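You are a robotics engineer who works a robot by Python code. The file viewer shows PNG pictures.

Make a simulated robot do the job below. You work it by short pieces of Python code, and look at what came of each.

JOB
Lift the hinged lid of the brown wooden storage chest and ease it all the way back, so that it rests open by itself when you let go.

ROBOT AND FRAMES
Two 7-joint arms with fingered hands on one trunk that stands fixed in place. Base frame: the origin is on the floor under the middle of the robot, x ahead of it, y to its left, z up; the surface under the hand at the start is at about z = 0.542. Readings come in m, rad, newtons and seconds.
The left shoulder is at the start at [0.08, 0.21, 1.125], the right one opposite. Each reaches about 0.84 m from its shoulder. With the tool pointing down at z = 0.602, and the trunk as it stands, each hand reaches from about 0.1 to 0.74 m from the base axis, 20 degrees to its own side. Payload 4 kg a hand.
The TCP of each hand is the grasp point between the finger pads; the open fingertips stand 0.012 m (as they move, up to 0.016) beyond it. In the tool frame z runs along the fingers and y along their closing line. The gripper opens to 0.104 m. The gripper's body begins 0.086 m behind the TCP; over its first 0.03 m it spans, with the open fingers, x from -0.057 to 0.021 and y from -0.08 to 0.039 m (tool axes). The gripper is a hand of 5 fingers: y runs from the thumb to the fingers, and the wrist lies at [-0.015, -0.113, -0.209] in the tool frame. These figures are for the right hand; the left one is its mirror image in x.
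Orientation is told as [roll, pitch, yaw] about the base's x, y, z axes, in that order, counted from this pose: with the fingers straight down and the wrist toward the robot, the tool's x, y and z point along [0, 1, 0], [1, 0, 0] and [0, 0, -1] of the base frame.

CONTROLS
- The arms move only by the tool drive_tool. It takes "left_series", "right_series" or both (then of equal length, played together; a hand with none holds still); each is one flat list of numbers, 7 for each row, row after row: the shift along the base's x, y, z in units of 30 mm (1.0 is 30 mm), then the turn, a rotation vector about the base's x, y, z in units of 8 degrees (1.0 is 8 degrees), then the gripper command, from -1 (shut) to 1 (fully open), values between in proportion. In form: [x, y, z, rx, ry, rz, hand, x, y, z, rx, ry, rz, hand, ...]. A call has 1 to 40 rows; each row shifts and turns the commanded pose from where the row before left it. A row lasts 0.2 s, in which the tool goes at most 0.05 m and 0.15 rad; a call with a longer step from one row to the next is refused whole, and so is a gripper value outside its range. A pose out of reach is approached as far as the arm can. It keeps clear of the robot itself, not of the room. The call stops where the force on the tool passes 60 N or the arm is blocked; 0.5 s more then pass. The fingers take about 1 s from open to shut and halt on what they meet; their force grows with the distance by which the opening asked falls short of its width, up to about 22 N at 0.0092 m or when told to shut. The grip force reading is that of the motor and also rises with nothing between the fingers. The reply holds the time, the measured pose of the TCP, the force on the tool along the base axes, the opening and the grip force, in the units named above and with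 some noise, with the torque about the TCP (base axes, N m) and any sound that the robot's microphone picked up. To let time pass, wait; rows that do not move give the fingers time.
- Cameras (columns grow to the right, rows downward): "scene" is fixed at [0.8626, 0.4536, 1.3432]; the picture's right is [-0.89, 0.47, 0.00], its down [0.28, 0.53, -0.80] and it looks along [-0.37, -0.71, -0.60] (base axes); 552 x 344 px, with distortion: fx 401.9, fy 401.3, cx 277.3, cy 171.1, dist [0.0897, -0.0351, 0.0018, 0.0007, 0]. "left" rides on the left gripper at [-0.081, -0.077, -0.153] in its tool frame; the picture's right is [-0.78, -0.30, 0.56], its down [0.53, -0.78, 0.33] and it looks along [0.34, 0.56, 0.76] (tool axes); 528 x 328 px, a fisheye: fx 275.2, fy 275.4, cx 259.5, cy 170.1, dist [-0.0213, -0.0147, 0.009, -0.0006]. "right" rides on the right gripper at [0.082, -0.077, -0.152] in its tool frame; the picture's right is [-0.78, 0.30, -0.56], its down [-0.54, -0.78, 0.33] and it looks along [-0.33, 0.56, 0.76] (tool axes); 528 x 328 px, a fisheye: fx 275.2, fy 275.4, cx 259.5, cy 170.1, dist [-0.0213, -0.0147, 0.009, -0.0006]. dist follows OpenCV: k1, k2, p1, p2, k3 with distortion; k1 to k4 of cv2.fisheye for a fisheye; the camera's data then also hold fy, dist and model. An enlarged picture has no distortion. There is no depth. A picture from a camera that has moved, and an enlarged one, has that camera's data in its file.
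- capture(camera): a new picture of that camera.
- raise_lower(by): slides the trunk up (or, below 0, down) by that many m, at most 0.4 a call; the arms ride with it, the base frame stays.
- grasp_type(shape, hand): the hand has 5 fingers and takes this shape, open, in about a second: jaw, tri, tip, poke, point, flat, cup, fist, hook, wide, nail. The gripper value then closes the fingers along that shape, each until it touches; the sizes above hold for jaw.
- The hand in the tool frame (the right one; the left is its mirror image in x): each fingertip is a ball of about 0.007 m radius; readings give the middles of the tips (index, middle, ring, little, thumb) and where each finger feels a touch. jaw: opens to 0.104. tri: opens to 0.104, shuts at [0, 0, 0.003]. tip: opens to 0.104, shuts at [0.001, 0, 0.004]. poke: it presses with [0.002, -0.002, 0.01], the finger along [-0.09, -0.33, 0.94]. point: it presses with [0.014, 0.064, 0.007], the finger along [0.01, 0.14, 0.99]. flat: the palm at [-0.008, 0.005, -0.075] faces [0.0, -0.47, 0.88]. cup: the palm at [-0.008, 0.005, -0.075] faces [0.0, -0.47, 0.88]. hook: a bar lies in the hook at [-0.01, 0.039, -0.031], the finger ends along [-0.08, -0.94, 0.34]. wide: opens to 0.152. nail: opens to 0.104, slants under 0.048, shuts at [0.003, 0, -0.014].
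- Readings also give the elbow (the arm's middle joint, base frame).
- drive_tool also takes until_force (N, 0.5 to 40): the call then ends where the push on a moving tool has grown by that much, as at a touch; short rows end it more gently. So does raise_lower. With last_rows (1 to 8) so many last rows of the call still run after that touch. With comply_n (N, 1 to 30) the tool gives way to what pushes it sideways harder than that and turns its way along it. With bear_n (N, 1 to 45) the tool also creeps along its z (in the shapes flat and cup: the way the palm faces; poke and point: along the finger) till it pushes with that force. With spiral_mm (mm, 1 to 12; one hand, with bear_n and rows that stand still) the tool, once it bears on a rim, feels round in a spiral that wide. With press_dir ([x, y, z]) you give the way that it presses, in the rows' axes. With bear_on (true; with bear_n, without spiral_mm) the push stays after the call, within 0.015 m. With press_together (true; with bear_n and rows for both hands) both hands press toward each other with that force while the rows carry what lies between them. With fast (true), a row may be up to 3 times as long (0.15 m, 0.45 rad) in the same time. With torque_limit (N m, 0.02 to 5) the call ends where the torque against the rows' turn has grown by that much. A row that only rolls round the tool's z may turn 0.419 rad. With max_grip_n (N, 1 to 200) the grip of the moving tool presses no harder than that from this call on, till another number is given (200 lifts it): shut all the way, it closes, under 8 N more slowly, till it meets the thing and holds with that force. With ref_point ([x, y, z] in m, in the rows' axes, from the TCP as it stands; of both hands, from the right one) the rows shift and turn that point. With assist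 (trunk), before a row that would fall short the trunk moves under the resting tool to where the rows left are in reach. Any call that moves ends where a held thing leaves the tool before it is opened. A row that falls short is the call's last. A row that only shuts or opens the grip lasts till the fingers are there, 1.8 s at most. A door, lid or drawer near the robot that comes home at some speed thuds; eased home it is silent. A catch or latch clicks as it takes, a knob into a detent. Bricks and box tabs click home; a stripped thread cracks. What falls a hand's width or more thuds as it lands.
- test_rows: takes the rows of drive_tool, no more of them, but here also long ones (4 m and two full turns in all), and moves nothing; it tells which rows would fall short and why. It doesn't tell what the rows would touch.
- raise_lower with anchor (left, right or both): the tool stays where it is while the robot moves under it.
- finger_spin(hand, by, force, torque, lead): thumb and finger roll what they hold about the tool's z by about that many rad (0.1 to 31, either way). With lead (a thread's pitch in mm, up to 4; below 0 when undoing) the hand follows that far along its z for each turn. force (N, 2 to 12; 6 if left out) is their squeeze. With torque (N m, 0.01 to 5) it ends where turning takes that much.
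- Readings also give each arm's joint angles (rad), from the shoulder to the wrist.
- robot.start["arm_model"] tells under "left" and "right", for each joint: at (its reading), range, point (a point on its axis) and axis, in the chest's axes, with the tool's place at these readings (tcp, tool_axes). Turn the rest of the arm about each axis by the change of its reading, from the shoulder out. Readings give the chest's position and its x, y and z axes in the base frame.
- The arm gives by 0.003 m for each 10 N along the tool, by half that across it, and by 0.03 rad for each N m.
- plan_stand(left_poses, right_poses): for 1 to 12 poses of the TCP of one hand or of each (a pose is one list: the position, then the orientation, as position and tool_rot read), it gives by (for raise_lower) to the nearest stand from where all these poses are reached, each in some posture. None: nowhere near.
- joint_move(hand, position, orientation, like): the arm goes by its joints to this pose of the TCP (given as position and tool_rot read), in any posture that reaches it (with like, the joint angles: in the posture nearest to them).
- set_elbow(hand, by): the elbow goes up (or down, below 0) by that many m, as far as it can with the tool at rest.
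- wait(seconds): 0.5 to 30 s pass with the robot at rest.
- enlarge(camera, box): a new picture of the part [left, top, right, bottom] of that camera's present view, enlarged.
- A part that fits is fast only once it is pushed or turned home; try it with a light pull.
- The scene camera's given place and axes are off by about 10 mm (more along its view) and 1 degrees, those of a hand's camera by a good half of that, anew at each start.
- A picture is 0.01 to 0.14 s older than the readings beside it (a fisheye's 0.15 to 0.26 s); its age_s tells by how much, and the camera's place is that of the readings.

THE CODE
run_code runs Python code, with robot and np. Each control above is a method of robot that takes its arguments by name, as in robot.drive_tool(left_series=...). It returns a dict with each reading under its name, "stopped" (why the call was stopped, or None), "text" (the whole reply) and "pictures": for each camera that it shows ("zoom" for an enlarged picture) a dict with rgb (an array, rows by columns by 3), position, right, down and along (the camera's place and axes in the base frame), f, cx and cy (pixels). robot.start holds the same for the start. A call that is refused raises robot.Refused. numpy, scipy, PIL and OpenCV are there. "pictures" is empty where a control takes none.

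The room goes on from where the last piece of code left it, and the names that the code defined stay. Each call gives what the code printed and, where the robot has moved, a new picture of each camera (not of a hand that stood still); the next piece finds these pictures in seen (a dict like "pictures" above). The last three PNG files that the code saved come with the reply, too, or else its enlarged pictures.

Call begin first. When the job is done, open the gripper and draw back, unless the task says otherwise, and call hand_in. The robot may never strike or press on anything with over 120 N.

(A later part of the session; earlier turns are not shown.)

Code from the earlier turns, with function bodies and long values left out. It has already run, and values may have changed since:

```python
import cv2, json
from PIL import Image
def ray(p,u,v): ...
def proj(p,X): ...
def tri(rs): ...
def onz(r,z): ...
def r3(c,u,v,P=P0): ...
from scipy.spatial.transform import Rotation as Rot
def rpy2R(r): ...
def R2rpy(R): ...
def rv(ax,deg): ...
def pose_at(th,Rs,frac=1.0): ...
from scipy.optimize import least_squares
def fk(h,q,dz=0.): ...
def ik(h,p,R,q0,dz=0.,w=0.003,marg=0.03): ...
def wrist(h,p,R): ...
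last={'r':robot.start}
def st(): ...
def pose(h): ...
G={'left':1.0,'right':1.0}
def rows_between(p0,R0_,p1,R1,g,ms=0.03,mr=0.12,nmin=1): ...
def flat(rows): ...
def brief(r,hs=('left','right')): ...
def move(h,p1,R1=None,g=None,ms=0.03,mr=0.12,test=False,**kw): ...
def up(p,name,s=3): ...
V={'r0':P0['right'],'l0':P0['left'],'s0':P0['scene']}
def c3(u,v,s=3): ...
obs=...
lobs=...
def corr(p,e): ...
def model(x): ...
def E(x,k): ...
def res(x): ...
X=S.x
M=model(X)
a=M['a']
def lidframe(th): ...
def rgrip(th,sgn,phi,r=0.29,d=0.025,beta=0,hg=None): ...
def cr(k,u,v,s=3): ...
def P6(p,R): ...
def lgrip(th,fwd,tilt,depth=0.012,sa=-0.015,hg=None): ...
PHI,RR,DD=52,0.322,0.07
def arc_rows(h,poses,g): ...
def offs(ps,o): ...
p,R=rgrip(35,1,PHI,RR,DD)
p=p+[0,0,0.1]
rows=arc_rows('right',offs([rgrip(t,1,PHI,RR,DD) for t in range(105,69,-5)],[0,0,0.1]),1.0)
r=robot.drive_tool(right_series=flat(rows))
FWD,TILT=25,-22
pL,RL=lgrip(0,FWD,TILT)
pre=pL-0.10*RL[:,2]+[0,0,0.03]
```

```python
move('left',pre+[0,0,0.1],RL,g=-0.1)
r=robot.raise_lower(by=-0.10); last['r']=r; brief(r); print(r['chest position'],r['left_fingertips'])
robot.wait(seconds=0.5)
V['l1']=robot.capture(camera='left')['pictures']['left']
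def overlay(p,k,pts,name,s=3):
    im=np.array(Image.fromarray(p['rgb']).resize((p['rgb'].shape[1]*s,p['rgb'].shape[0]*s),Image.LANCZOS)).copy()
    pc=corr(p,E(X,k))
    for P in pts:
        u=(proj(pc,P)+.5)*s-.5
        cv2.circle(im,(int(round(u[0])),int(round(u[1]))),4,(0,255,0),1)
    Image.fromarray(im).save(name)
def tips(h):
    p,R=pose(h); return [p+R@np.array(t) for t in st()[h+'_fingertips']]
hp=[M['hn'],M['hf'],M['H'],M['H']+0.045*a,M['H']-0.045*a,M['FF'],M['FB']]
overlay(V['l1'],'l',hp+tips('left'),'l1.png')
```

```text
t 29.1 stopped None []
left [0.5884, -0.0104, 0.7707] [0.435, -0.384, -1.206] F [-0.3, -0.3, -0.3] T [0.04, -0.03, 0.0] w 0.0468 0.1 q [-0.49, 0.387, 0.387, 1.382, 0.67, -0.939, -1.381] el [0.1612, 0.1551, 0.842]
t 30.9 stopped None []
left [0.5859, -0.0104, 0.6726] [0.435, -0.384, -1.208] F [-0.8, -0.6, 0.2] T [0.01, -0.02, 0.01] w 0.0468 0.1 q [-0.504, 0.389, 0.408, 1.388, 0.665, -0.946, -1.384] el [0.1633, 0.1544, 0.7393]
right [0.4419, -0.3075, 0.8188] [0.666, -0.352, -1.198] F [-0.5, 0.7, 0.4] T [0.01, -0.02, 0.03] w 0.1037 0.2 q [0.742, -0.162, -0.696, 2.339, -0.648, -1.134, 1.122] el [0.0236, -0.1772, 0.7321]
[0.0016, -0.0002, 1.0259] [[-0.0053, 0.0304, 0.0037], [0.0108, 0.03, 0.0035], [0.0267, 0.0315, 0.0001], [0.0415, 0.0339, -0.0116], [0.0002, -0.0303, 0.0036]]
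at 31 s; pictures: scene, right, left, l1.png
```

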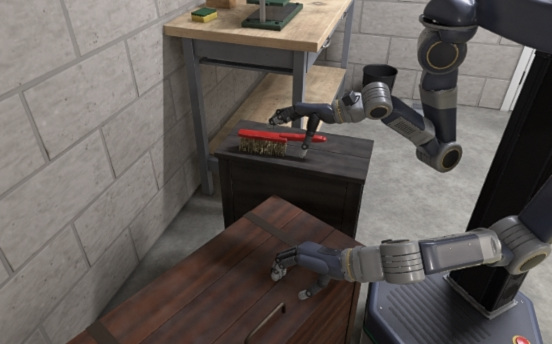

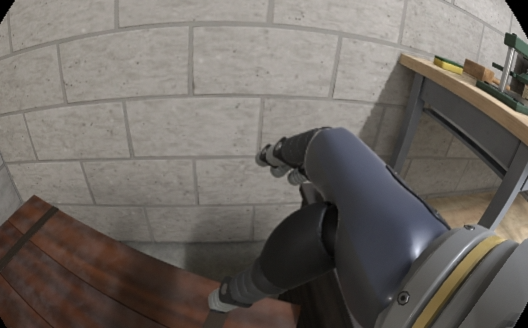

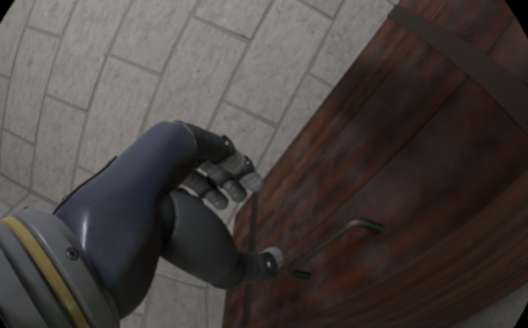

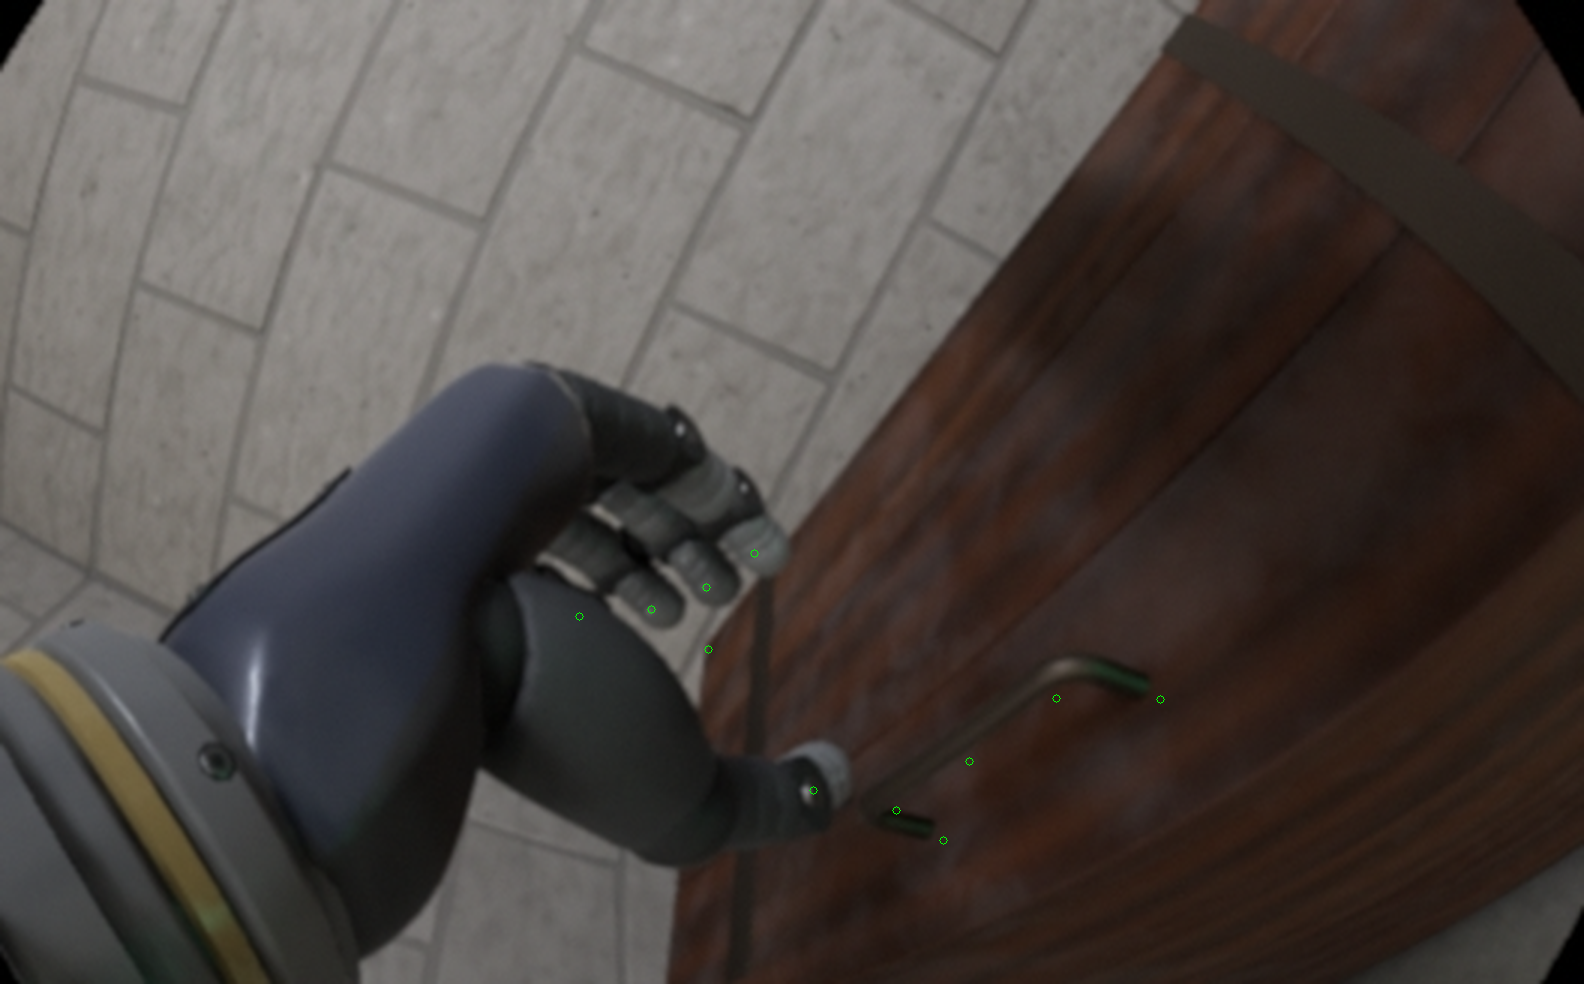

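```python
V['l1a']=robot.enlarge(camera='left',box=[270,195,400,300])['pictures']['zoom']; up(V['l1a'],'l1a.png',2)
V['l1b']=robot.enlarge(camera='left',box=[190,150,300,290])['pictures']['zoom']
overlay(V['l1b'],'l',tips('left'),'l1b.png',2)
V['s1a']=robot.enlarge(camera='scene',box=[225,240,345,344])['pictures']['zoom']
overlay(V['s1a'],'s',tips('left')+hp,'s1a.png',2)
TL1=tips('left')
```

```text
at 31 s; pictures: l1a.png, l1b.png, s1a.png
```

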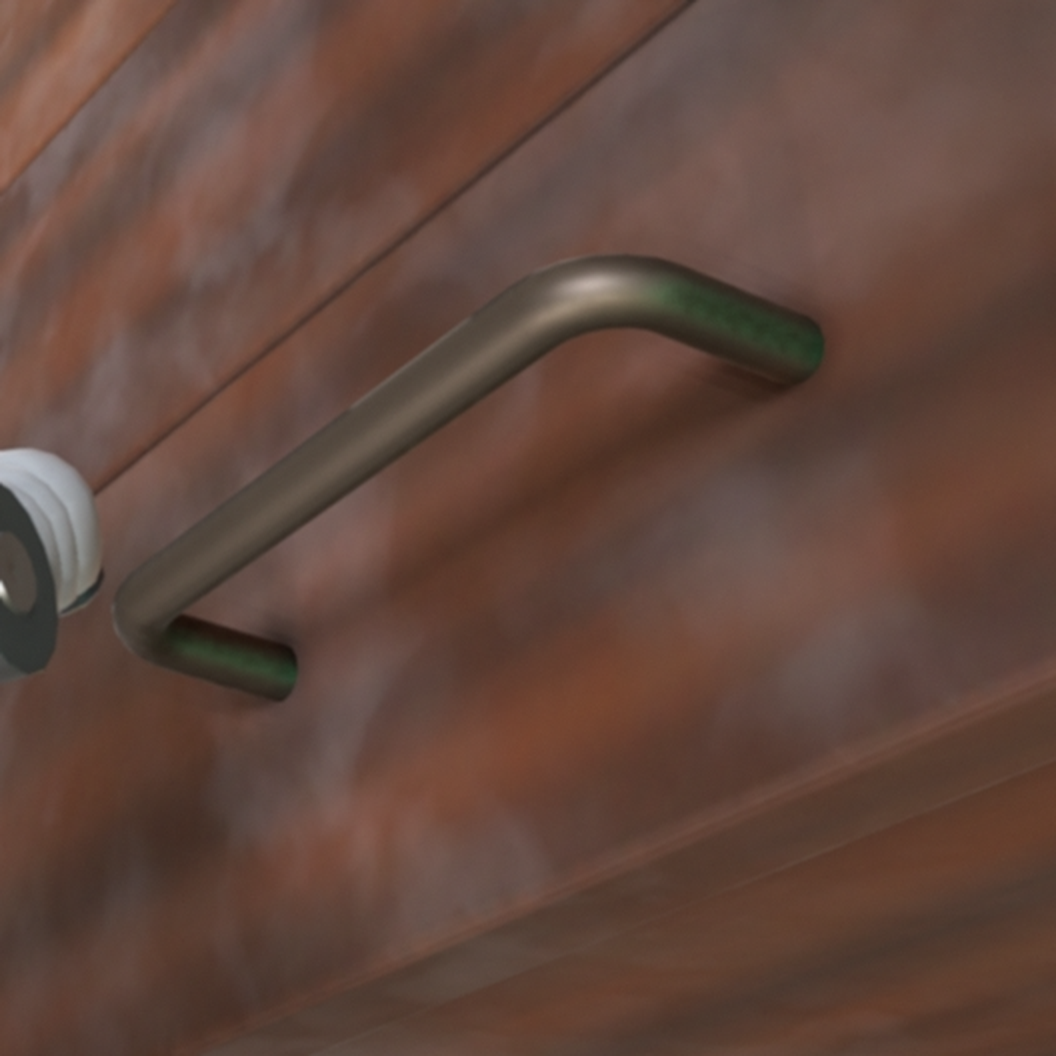

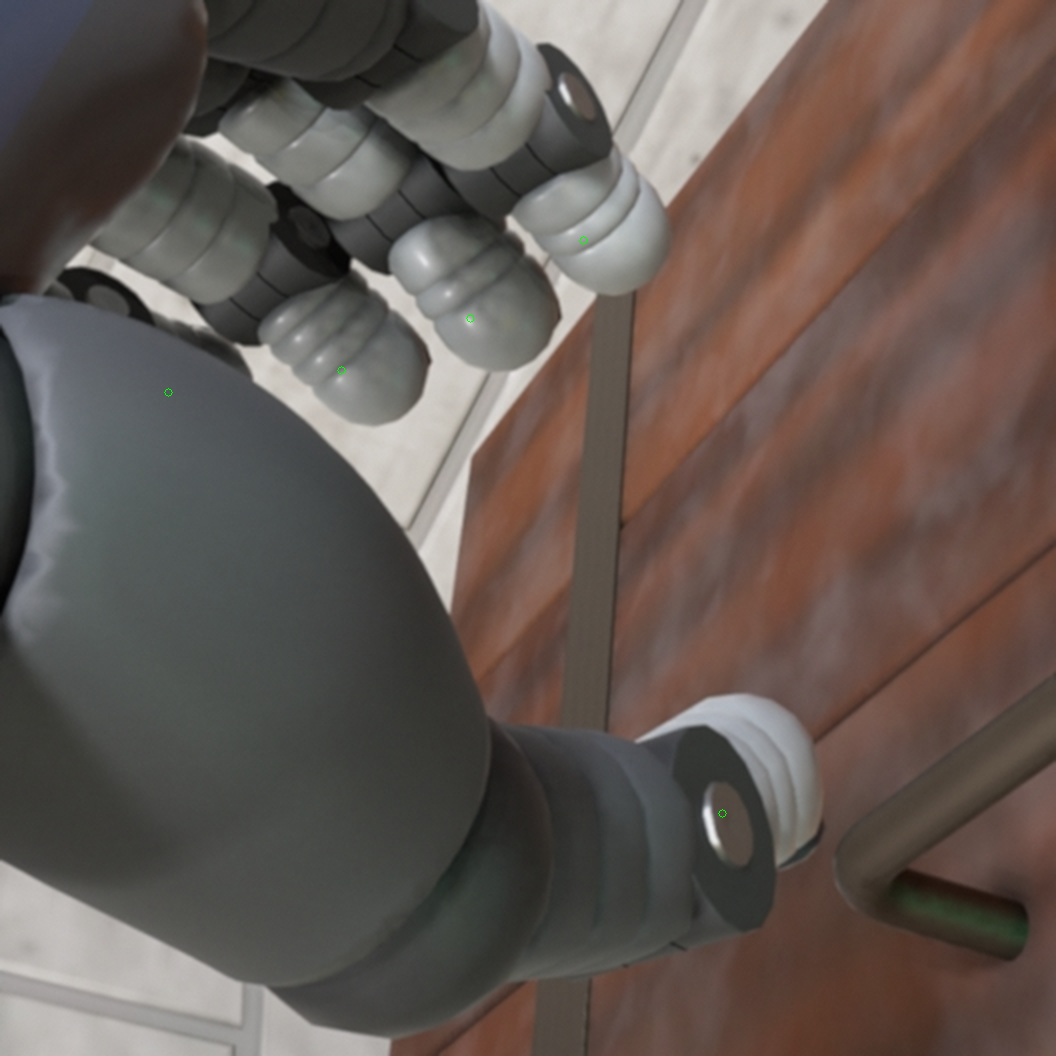

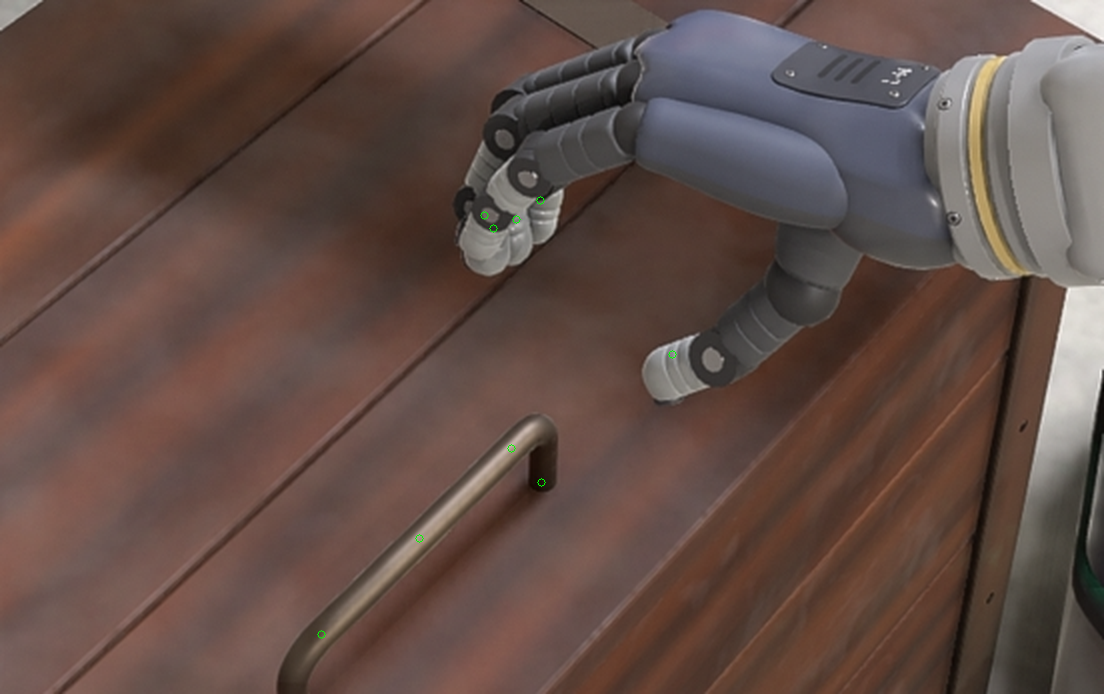

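```python
obs+=[('l1a','hn',c3(800,349,2),2),('l1a','hf',c3(281,673,2),2),('l1b','FB',c3(471,459,2),2),
('l1b','t0',c3(612,238,2),4),('l1b','t1',c3(500,313,2),4),('l1b','t2',c3(372,368,2),4),('l1b','t4',c3(748,790,2),8),
('s1a','t4',c3(667,375,2),2),('s1a','t0',c3(540,225,2),3),('s1a','hn',c3(542,482,2),2)]
lobs+=[('l1a',c3(480,353,2)),('l1a',c3(220,552,2))]
_model=model
def model(x):
    m=_model(x)
    for i,t in enumerate(TL1): m['t%d'%i]=t
    return m
S=least_squares(res,X); X=S.x; M=model(X)
cov=np.linalg.inv(S.jac.T@S.jac)
print(X[:10],np.sqrt(np.diag(cov))[:10]); print(X[10:].reshape(3,6)); print(np.degrees(X[3])); print(M); print(np.round(S.fun,1))
```

```text
[ 0.4146 -0.429   0.5389  0.3693  0.7275  0.3478  0.0181  0.2973  0.0608
  0.0358] [0.0012 0.0013 0.0011 0.0026 0.002  0.0011 0.0017 0.001  0.0005 0.0007]
[[-0.0029  0.0108 -0.0021  0.0072 -0.0021 -0.0041]
 [ 0.0039 -0.0029 -0.0044 -0.0006 -0.0022 -0.0091]
 [ 0.0186 -0.0044 -0.0019  0.0003 -0.0055 -0.0041]]
21.16156357855719
{'NB': array([ 0.4146, -0.429 ,  0.5389]), 'NF': array([ 0.2891, -0.1047,  0.5389]), 'FB': array([ 1.0931, -0.1664,  0.5389]), 'FF': array([0.9675, 0.158 , 0.5389]), 'NBb': array([ 0.4146, -0.429 ,  0.5208]), 'NFb': array([ 0.2891, -0.1047,  0.5208]), 'hn': array([ 0.5899, -0.0424,  0.5389]), 'hf': array([0.7032, 0.0014, 0.5389]), 'H': array([ 0.6465, -0.0205,  0.5748]), 'a': array([0.9326, 0.361 , 0.    ]), 'n': array([-0.361 ,  0.9326,  0.    ]), 't0': array([ 0.5936, -0.0399,  0.6788]), 't1': array([ 0.6061, -0.0319,  0.6851]), 't2': array([ 0.6175, -0.0252,  0.6947]), 't3': array([ 0.6239, -0.0184,  0.7113]), 't4': array([0.5779, 0.0154, 0.6583])}
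[-0.6  0.1 -0.1 -0.2  0.2  0.8  0.3  0.1 -0.4 -0.3  0.2  1.   0.6 -0.7
  0.8 -0.7  0.5  0.1  1.6  0.1 -0.5  0.2  0.5  0.9  0.4  0.4  0.7  0.4
 -0.1 -0.5  0.2  1.7 -0.2 -1.2 -0.3 -0.3  0.3 -0.7  0.3 -0.3 -0.1 -0.4
  0.2 -0.5 -0.1 -0.1 -0.5  0.3 -0.8  0.5  0.2  0.6 -0.7 -0.   0.1 -0.2
 -0.7  0.3  0.2  0.6  0.1  0.2  0.1  0.5 -0.1  0.   0.2 -0.   0.7 -0.1
 -1.1  0.1 -0.6  0.3 -0.3  0.3  0.2 -0.4 -0.5 -0.1  0.6 -0.  -0.4 -0.7
 -0.2  0.2 -0.   0.4 -0.8  0.3  0.6 -0.2  1.   0.1 -0.5 -0.8  1.1 -1.
 -0.4  1.5 -0.3  1.8 -0.5 -1.   0.6 -0.4 -0.6 -0.2 -0.6 -2.3  1.5 -0.4
 -0.2  0.  -0.7 -0.5]
at 31 s; pictures: none, as the robot has not moved
```

```python
a=M['a'];n=M['n'];yaw=X[3];Hc=M['H']+[0,0,0.001];hinge=M['NBb']+[0,0,0.001]
RB=rpy2R([0,0,yaw-np.pi/2])
pL,RL=lgrip(0,FWD,TILT,depth=0.011)
move('left',pL-0.04*RL[:,2],RL,g=-0.3,ms=0.015)
r=move('left',pL,RL,ms=0.005,until_force=4)
print(pL, r['left_fingertips'],[k for k in r if 'touch' in k])
robot.wait(seconds=0.5)
z1=robot.enlarge(camera='left',box=[200,150,340,290])['pictures']['zoom']; up(z1,'a.png',2)
z2=robot.enlarge(camera='scene',box=[225,265,345,344])['pictures']['zoom']; up(z2,'b.png',2)
```

```text
t 33.0 stopped None []
left [0.6188, -0.0208, 0.5996] [0.43, -0.384, -1.196] F [0.3, -0.6, 0.3] T [0.0, 0.0, 0.04] w 0.0362 0.0 q [-0.459, 0.473, 0.4, 1.031, 0.812, -0.757, -1.642] el [0.1843, 0.1504, 0.7517]
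t 35.1 stopped None []
left [0.6375, -0.0288, 0.5664] [0.437, -0.391, -1.198] F [-0.8, 0.0, 0.1] T [0.02, 0.0, -0.02] w 0.0362 0.1 q [-0.422, 0.555, 0.407, 0.798, 0.935, -0.674, -1.85] el [0.2054, 0.143, 0.7611]
[ 0.6382 -0.0277  0.5665] [[-0.0059, 0.0253, 0.0041], [0.0106, 0.0265, 0.0043], [0.0272, 0.026, 0.0006], [0.0419, 0.0276, -0.0116], [-0.0002, -0.0262, 0.0032]] []
at 36 s; pictures: scene, left, a.png, b.png
```

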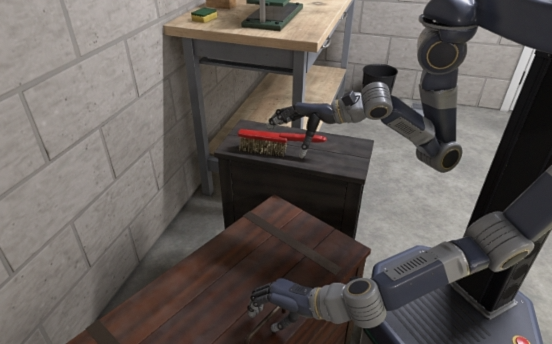

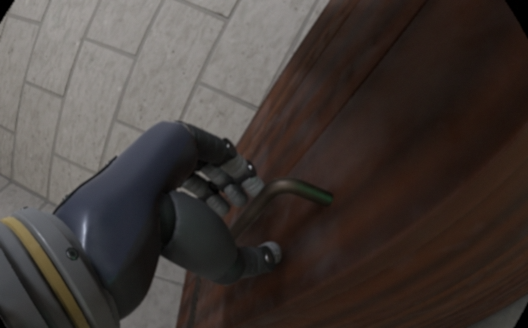

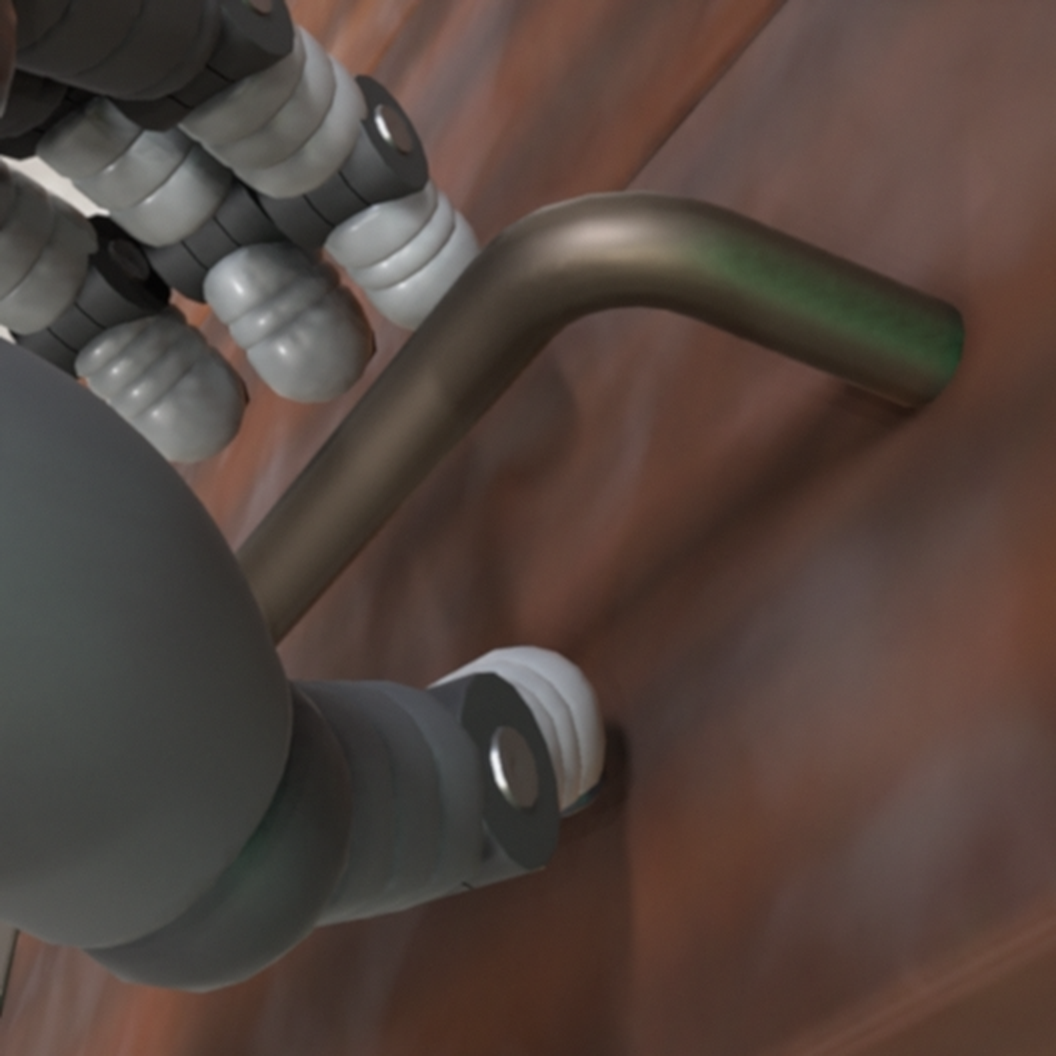

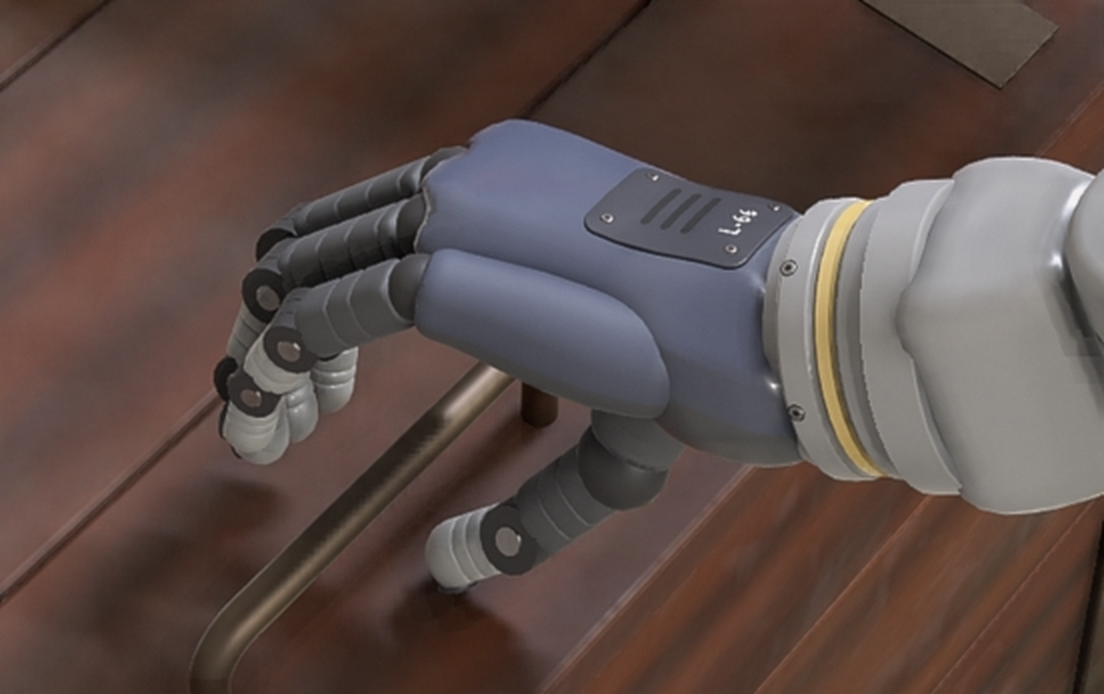

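```python
G['left']=-1.0
r=robot.drive_tool(left_series=[0,0,0,0,0,0,-1]*4); last['r']=r; print(r['text'])
pL0,RL0=pose('left')
def rot_pose(p,R,th,hg=None):
    hg=hinge if hg is None else hg
    return hg+rv(a,th)@(p-hg), rv(a,th)@R
rows=arc_rows('left',[rot_pose(pL0,RL0,t) for t in range(2,43,2)],-1.0)
print(robot.test_rows(left_series=flat(rows))['text'])
z1=robot.enlarge(camera='left',box=[200,150,340,290])['pictures']['zoom']; up(z1,'a.png',2)
z2=robot.enlarge(camera='scene',box=[225,265,345,344])['pictures']['zoom']; up(z2,'b.png',2)
```

```text
time_s: 38.0
left_position: [0.6364, -0.0263, 0.5629]
left_tool_rot: [0.444, -0.383, -1.205]
left_wrist_force: [-0.3, 2.9, 0.8]
left_mean force: [-0.07, 0.58, -0.12]
left_ft_torque: [-0.05, -0.05, -0.16]
left_gripper_width: 0.0001
left_gripper_force: 21.8
left_shape: jaw
left_fingertips: [[-0.0056, 0.0025, 0.0027], [0.0109, 0.002, 0.0022], [0.0281, 0.009, 0.0007], [0.043, 0.0036, -0.0115], [-0.0001, -0.0045, 0.0028]]
left_touch: [-, [0.0092, 0.0006, -0.0011], [0.0275, 0.0044, -0.0002], -, [-0.0006, -0.0022, -0.0049]]
left_joint angles: [-0.421, 0.553, 0.405, 0.798, 0.934, -0.672, -1.861]
left_elbow: [0.2059, 0.144, 0.7615]
right_position: [0.4427, -0.3061, 0.8195]
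right_tool_rot: [0.662, -0.353, -1.199]
right_wrist_force: [0.2, 0.3, -0.1]
right_mean force: [0.09, 0.24, 0.0]
right_ft_torque: [-0.04, 0.0, 0.01]
right_gripper_width: 0.1037
right_gripper_force: 0.0
right_shape: jaw
right_fingertips: [[0.0064, 0.0582, 0.0026], [-0.0112, 0.0592, 0.0031], [-0.0283, 0.0588, 0.0002], [-0.0428, 0.0566, -0.0193], [-0.0004, -0.0589, 0.0018]]
right_joint angles: [0.744, -0.164, -0.696, 2.339, -0.648, -1.134, 1.122]
right_elbow: [0.0236, -0.1772, 0.7321]
left joints allow a turn about the tool's z of: [1.222, -2.618]
trunk travel left (down, up): [-0.4, 0.44]
chest position: [0.0036, -0.0002, 1.0252]
chest axes: [[1.0, 0.0003, -0.0026], [-0.0003, 1.0, 0.0002], [0.0026, -0.0002, 1.0]]
left hand would fall short: row 21 (row 21: joint 4 at its end (1 is at the shoulder); short by 0.005 m and 0.017 rad; no clear posture reaches the last pose from here; it does with the tool turned by [-0.105, -0.192, -0.14] rad about the base axes; with assist the robot looks for a place from which the rows are in reach)
left fingertips at the last pose, as now bent (base frame): [[0.671, -0.127, 0.748], [0.686, -0.123, 0.755], [0.703, -0.127, 0.762], [0.712, -0.125, 0.78], [0.674, -0.12, 0.753]]
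at 38 s; pictures: scene, left, a.png, b.png
```

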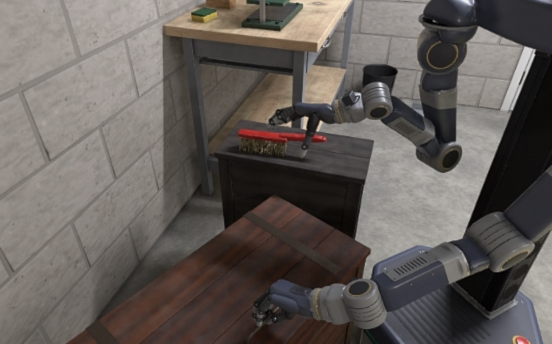

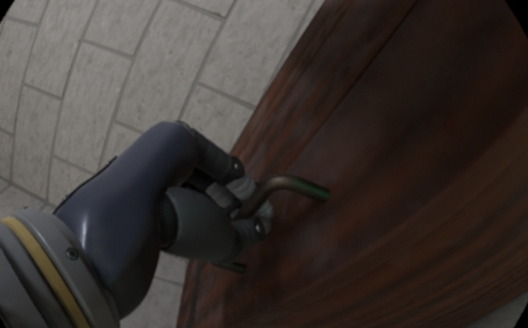

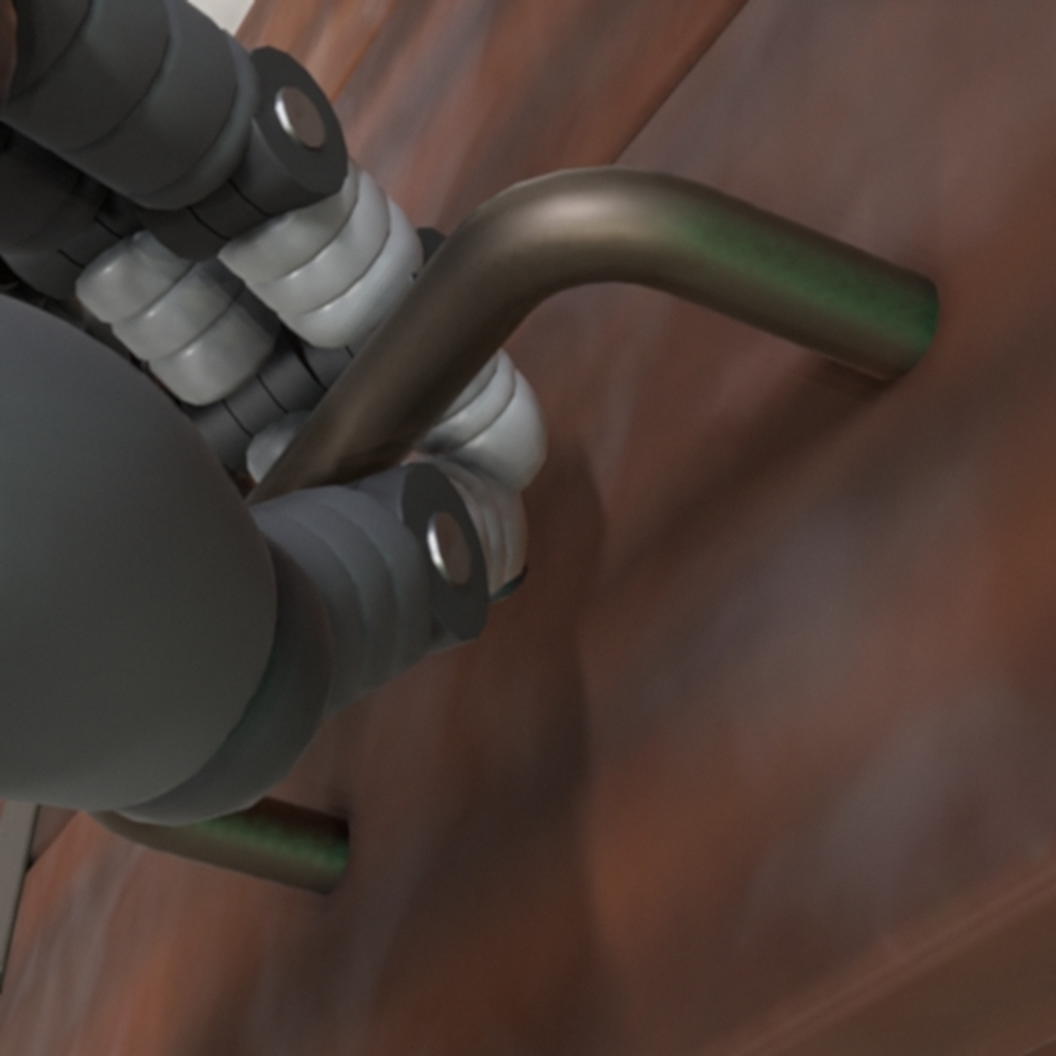

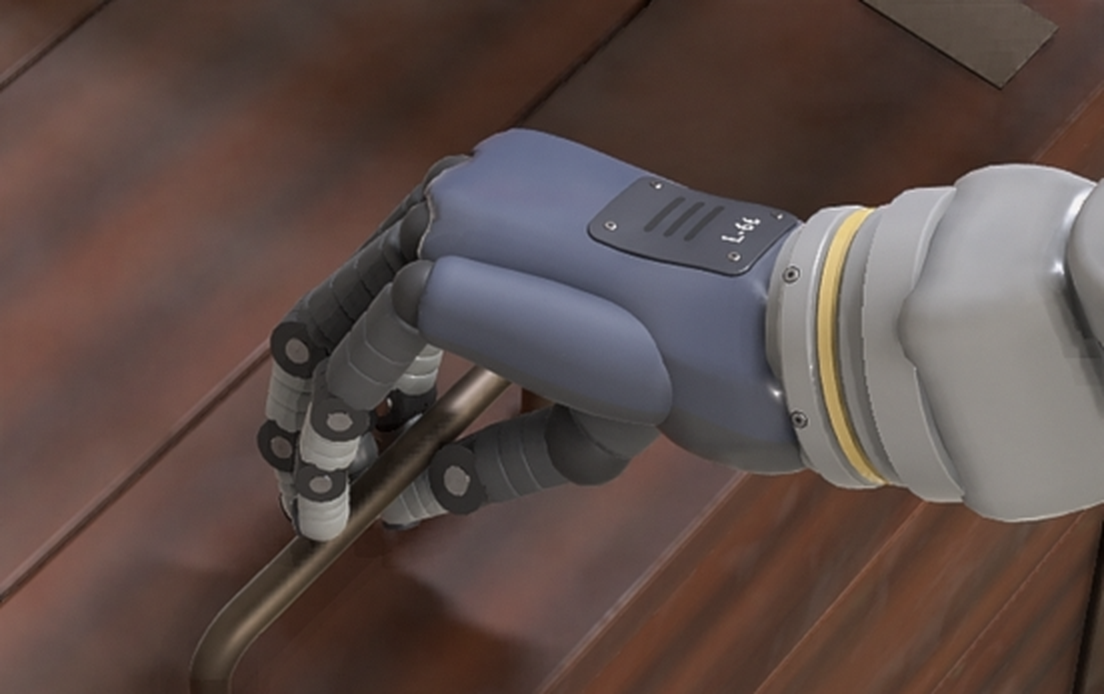

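```python
def rot_rows(h,dth,step,g,hg=None,hold=3):
    p0,Rc=pose(h); N=max(1,int(round(abs(dth)/step)))
    rows=arc_rows(h,[rot_pose(p0,Rc,dth*(i+1)/N,hg) for i in range(N)],g)
    return rows+[[0,0,0,0,0,0,g]]*hold
def hand_angle(h,Rref):
    return np.degrees(Rot.from_matrix(pose(h)[1]@Rref.T).as_rotvec()@a)
def report(h,r,th):
    rr,m=lidframe(th); F=np.array(r.get(h+'_mean force',r[h+'_wrist_force']))
    print('th',round(th,1),'F(a,r,m)',np.round([F@a,F@rr,F@m],1),'touch',r.get(h+'_touch'),'tips',r[h+'_fingertips'])
    for l in r['text'].split('\n'):
        if any(w in l.lower() for w in ['sound','thud','click','heard','stop','slip']): print('  !',l)
r=robot.drive_tool(left_series=flat(rot_rows('left',4,0.5,-1.0))); last['r']=r; brief(r,['left']); report('left',r,hand_angle('left',RL0))
z1=robot.enlarge(camera='left',box=[200,150,340,290])['pictures']['zoom']; up(z1,'a.png',2)
```

```text
t 40.3 stopped None []
left [0.6371, -0.0272, 0.5753] [0.428, -0.312, -1.206] F [0.4, 6.0, -17.8] T [-0.13, -0.05, -0.15] w 0.0001 22.1 q [-0.429, 0.564, 0.372, 0.859, 0.754, -0.707, -1.672] el [0.2106, 0.1407, 0.762]
th 4.1 F(a,r,m) [  2.1   4.8 -18.8] touch [None, [0.0118, 0.0017, -0.0018], [0.0266, 0.0044, -0.0006], None, [-0.0009, -0.0036, -0.0067]] tips [[-0.0056, 0.0025, 0.0027], [0.0112, 0.0022, 0.0029], [0.0271, 0.009, 0.0007], [0.0437, 0.0036, -0.0125], [-0.0001, -0.005, 0.0017]]
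at 40 s; pictures: scene, left, a.png
```

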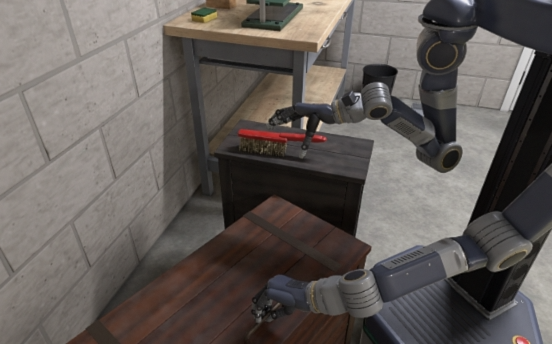

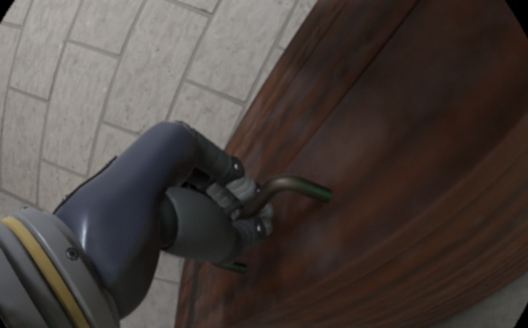

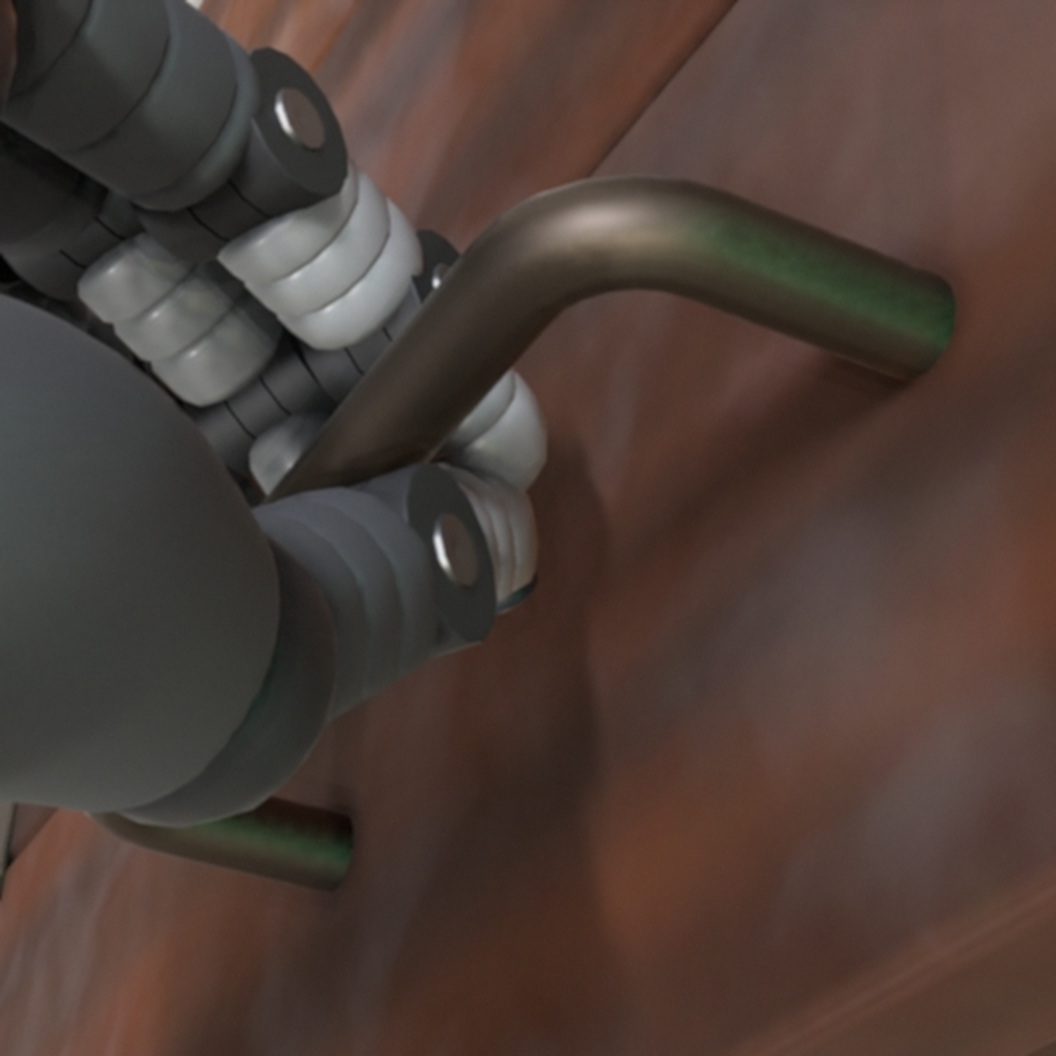

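```python
def pos_angle(h,pref,hg=None):
    hg=hinge if hg is None else hg
    v=pose(h)[0]-hg; w=pref-hg
    return np.degrees(np.arctan2(v[2],v@n)-np.arctan2(w[2],w@n)), np.hypot(v[2],v@n)-np.hypot(w[2],w@n), (v-w)@a
for d in [6,8]:
    r=robot.drive_tool(left_series=flat(rot_rows('left',d,1.0,-1.0))); last['r']=r; brief(r,['left']); pa=pos_angle('left',pL0); print(pa,hand_angle('left',RL0)); report('left',r,pa[0])
    F=np.array(r['left_mean force']); rr,m=lidframe(pa[0])
    if r['stopped'] or abs(F@rr)>10: break
z1=robot.enlarge(camera='left',box=[200,150,340,290])['pictures']['zoom']; up(z1,'a.png',2)
```

```text
t 42.4 stopped None []
left [0.6398, -0.0316, 0.6043] [0.432, -0.202, -1.201] F [-3.4, 10.7, -16.2] T [-0.18, -0.1, -0.12] w 0.0001 22.1 q [-0.459, 0.607, 0.328, 0.949, 0.482, -0.796, -1.405] el [0.2175, 0.135, 0.7667]
(np.float64(7.9965020578465875), np.float64(0.0025158597045459308), np.float64(0.0012574300794737615)) 10.3714110574546
th 8.0 F(a,r,m) [  1.5   7.6 -18.2] touch [None, [0.0108, -0.0006, -0.0026], [0.0263, 0.0027, 0.0005], None, [-0.0012, -0.0048, -0.0067]] tips [[-0.0056, 0.0025, 0.0027], [0.0112, 0.0022, 0.0029], [0.0271, 0.009, 0.0007], [0.0437, 0.0036, -0.0125], [0.0, -0.0057, 0.0021]]
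t 44.7 stopped None []
left [0.6433, -0.0431, 0.646] [0.425, -0.061, -1.204] F [-6.0, 12.3, -12.7] T [-0.17, -0.09, -0.19] w 0.0001 21.8 q [-0.485, 0.724, 0.271, 0.965, 0.229, -0.956, -1.187] el [0.2428, 0.1188, 0.7912]
(np.float64(16.205126994831883), np.float64(0.00553338366167172), np.float64(0.0003699226878775682)) 18.45183793539837
th 16.2 F(a,r,m) [ -1.5   9.2 -17.1] touch [None, [0.0117, 0.0001, -0.0023], [0.0268, 0.0033, -0.0001], None, [-0.0011, -0.0047, -0.007]] tips [[-0.0062, 0.0021, 0.0013], [0.0094, 0.0022, 0.0023], [0.0279, 0.0073, 0.0008], [0.0437, 0.0036, -0.0125], [-0.0011, -0.0065, 0.0017]]
at 45 s; pictures: scene, left, a.png
```

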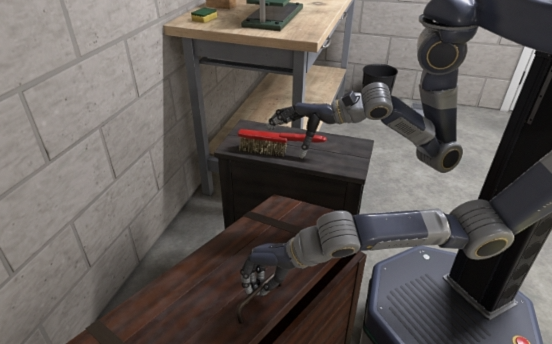

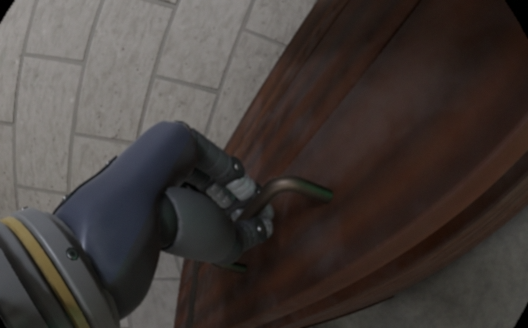

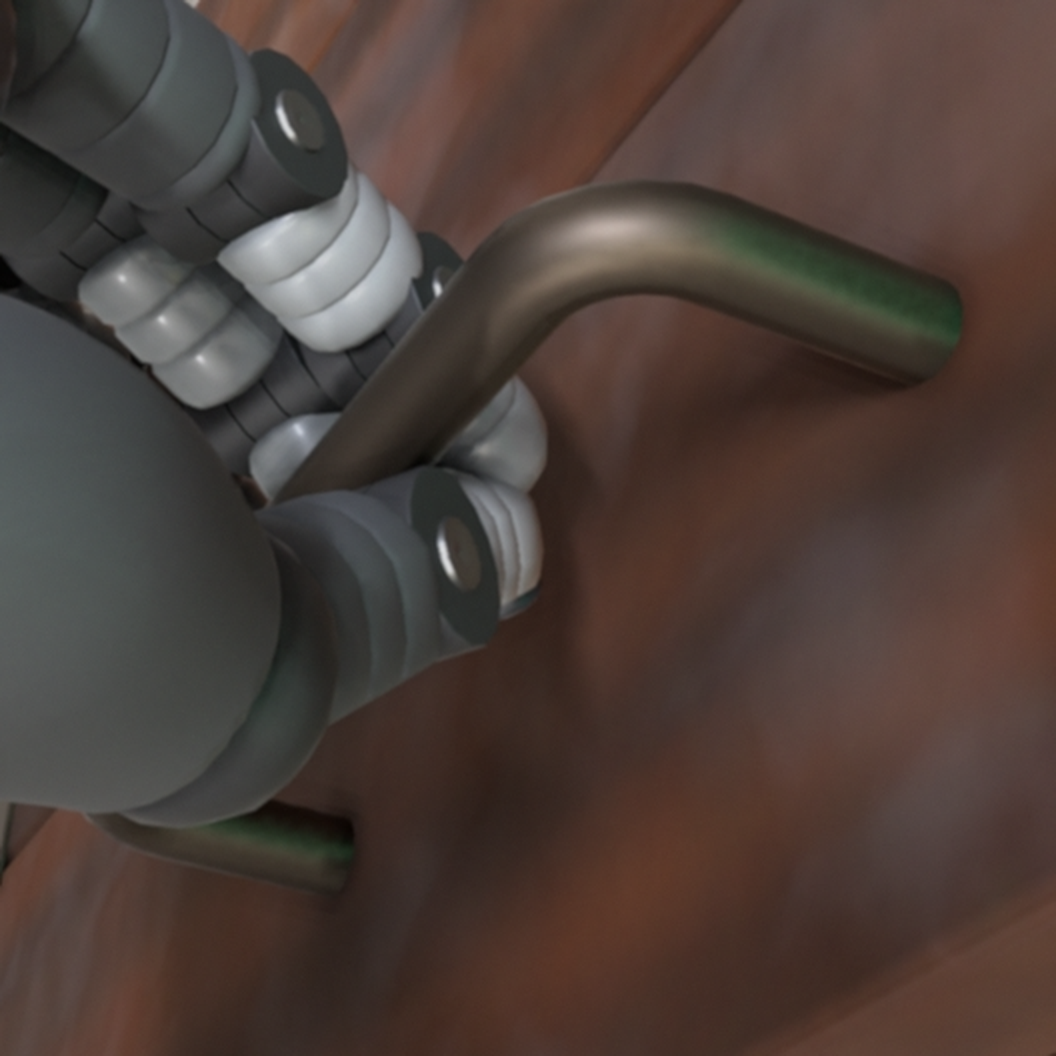

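```python
V['s2']=robot.enlarge(camera='scene',box=[240,170,380,300])['pictures']['zoom']
hinge=np.array([0.4146,-0.429,0.540])
rr,m=lidframe(16)
for i,d in enumerate([7,7]):
    rows=rot_rows('left',d,1.0,-1.0)
    if i==0: rows=[list(0.0015*rr/0.03)+[0,0,0,-1]]+rows
    r=robot.drive_tool(left_series=flat(rows)); last['r']=r; brief(r,['left']); pa=pos_angle('left',pL0); print(pa,hand_angle('left',RL0)); report('left',r,pa[0])
    F=np.array(r['left_mean force']); rr,m=lidframe(pa[0])
    if r['stopped'] or abs(F@rr)>11: break
z1=robot.enlarge(camera='left',box=[200,150,340,290])['pictures']['zoom']
V['s3']=robot.enlarge(camera='scene',box=[240,170,380,300])['pictures']['zoom']
```

```text
t 47.0 stopped None []
left [0.6494, -0.0577, 0.6806] [0.43, 0.059, -1.21] F [-7.0, 11.5, -12.9] T [-0.13, -0.02, -0.12] w 0.0001 21.7 q [-0.517, 0.855, 0.244, 0.904, 0.068, -1.077, -1.089] el [0.2652, 0.1009, 0.8156]
(np.float64(23.833834964315034), np.float64(0.0005401343049572516), np.float64(0.0007879903309649057)) 25.328728710064247
th 23.8 F(a,r,m) [ -1.9   6.9 -16.9] touch [None, [0.012, 0.0006, -0.002], [0.0267, 0.0025, -0.0007], None, [-0.0001, -0.0047, -0.0061]] tips [[-0.0062, 0.0021, 0.0013], [0.0105, 0.0022, 0.0028], [0.0273, 0.0072, 0.0], [0.0437, 0.0036, -0.0125], [-0.0011, -0.0065, 0.0017]]
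t 49.1 stopped None []
left [0.6549, -0.075, 0.711] [0.433, 0.18, -1.21] F [-7.0, 10.6, -11.1] T [-0.13, -0.01, -0.12] w 0.0001 22.0 q [-0.534, 1.016, 0.182, 0.754, -0.051, -1.161, -0.997] el [0.2893, 0.0817, 0.8509]
(np.float64(30.66032866421391), np.float64(0.0010865848777056875), np.float64(-0.00032817916266415445)) 32.26049363799032
th 30.7 F(a,r,m) [ -2.9   4.9 -16.3] touch [None, [0.0118, 0.0013, -0.0011], [0.026, 0.0035, 0.0006], None, [-0.0007, -0.0032, -0.0058]] tips [[-0.0062, 0.0021, 0.0013], [0.0105, 0.0022, 0.0028], [0.0273, 0.0072, 0.0], [0.0437, 0.0036, -0.0125], [-0.0011, -0.0065, 0.0017]]
at 49 s; pictures: scene, left, 111_zoom.png, 114_zoom.png, 115_zoom.png
```

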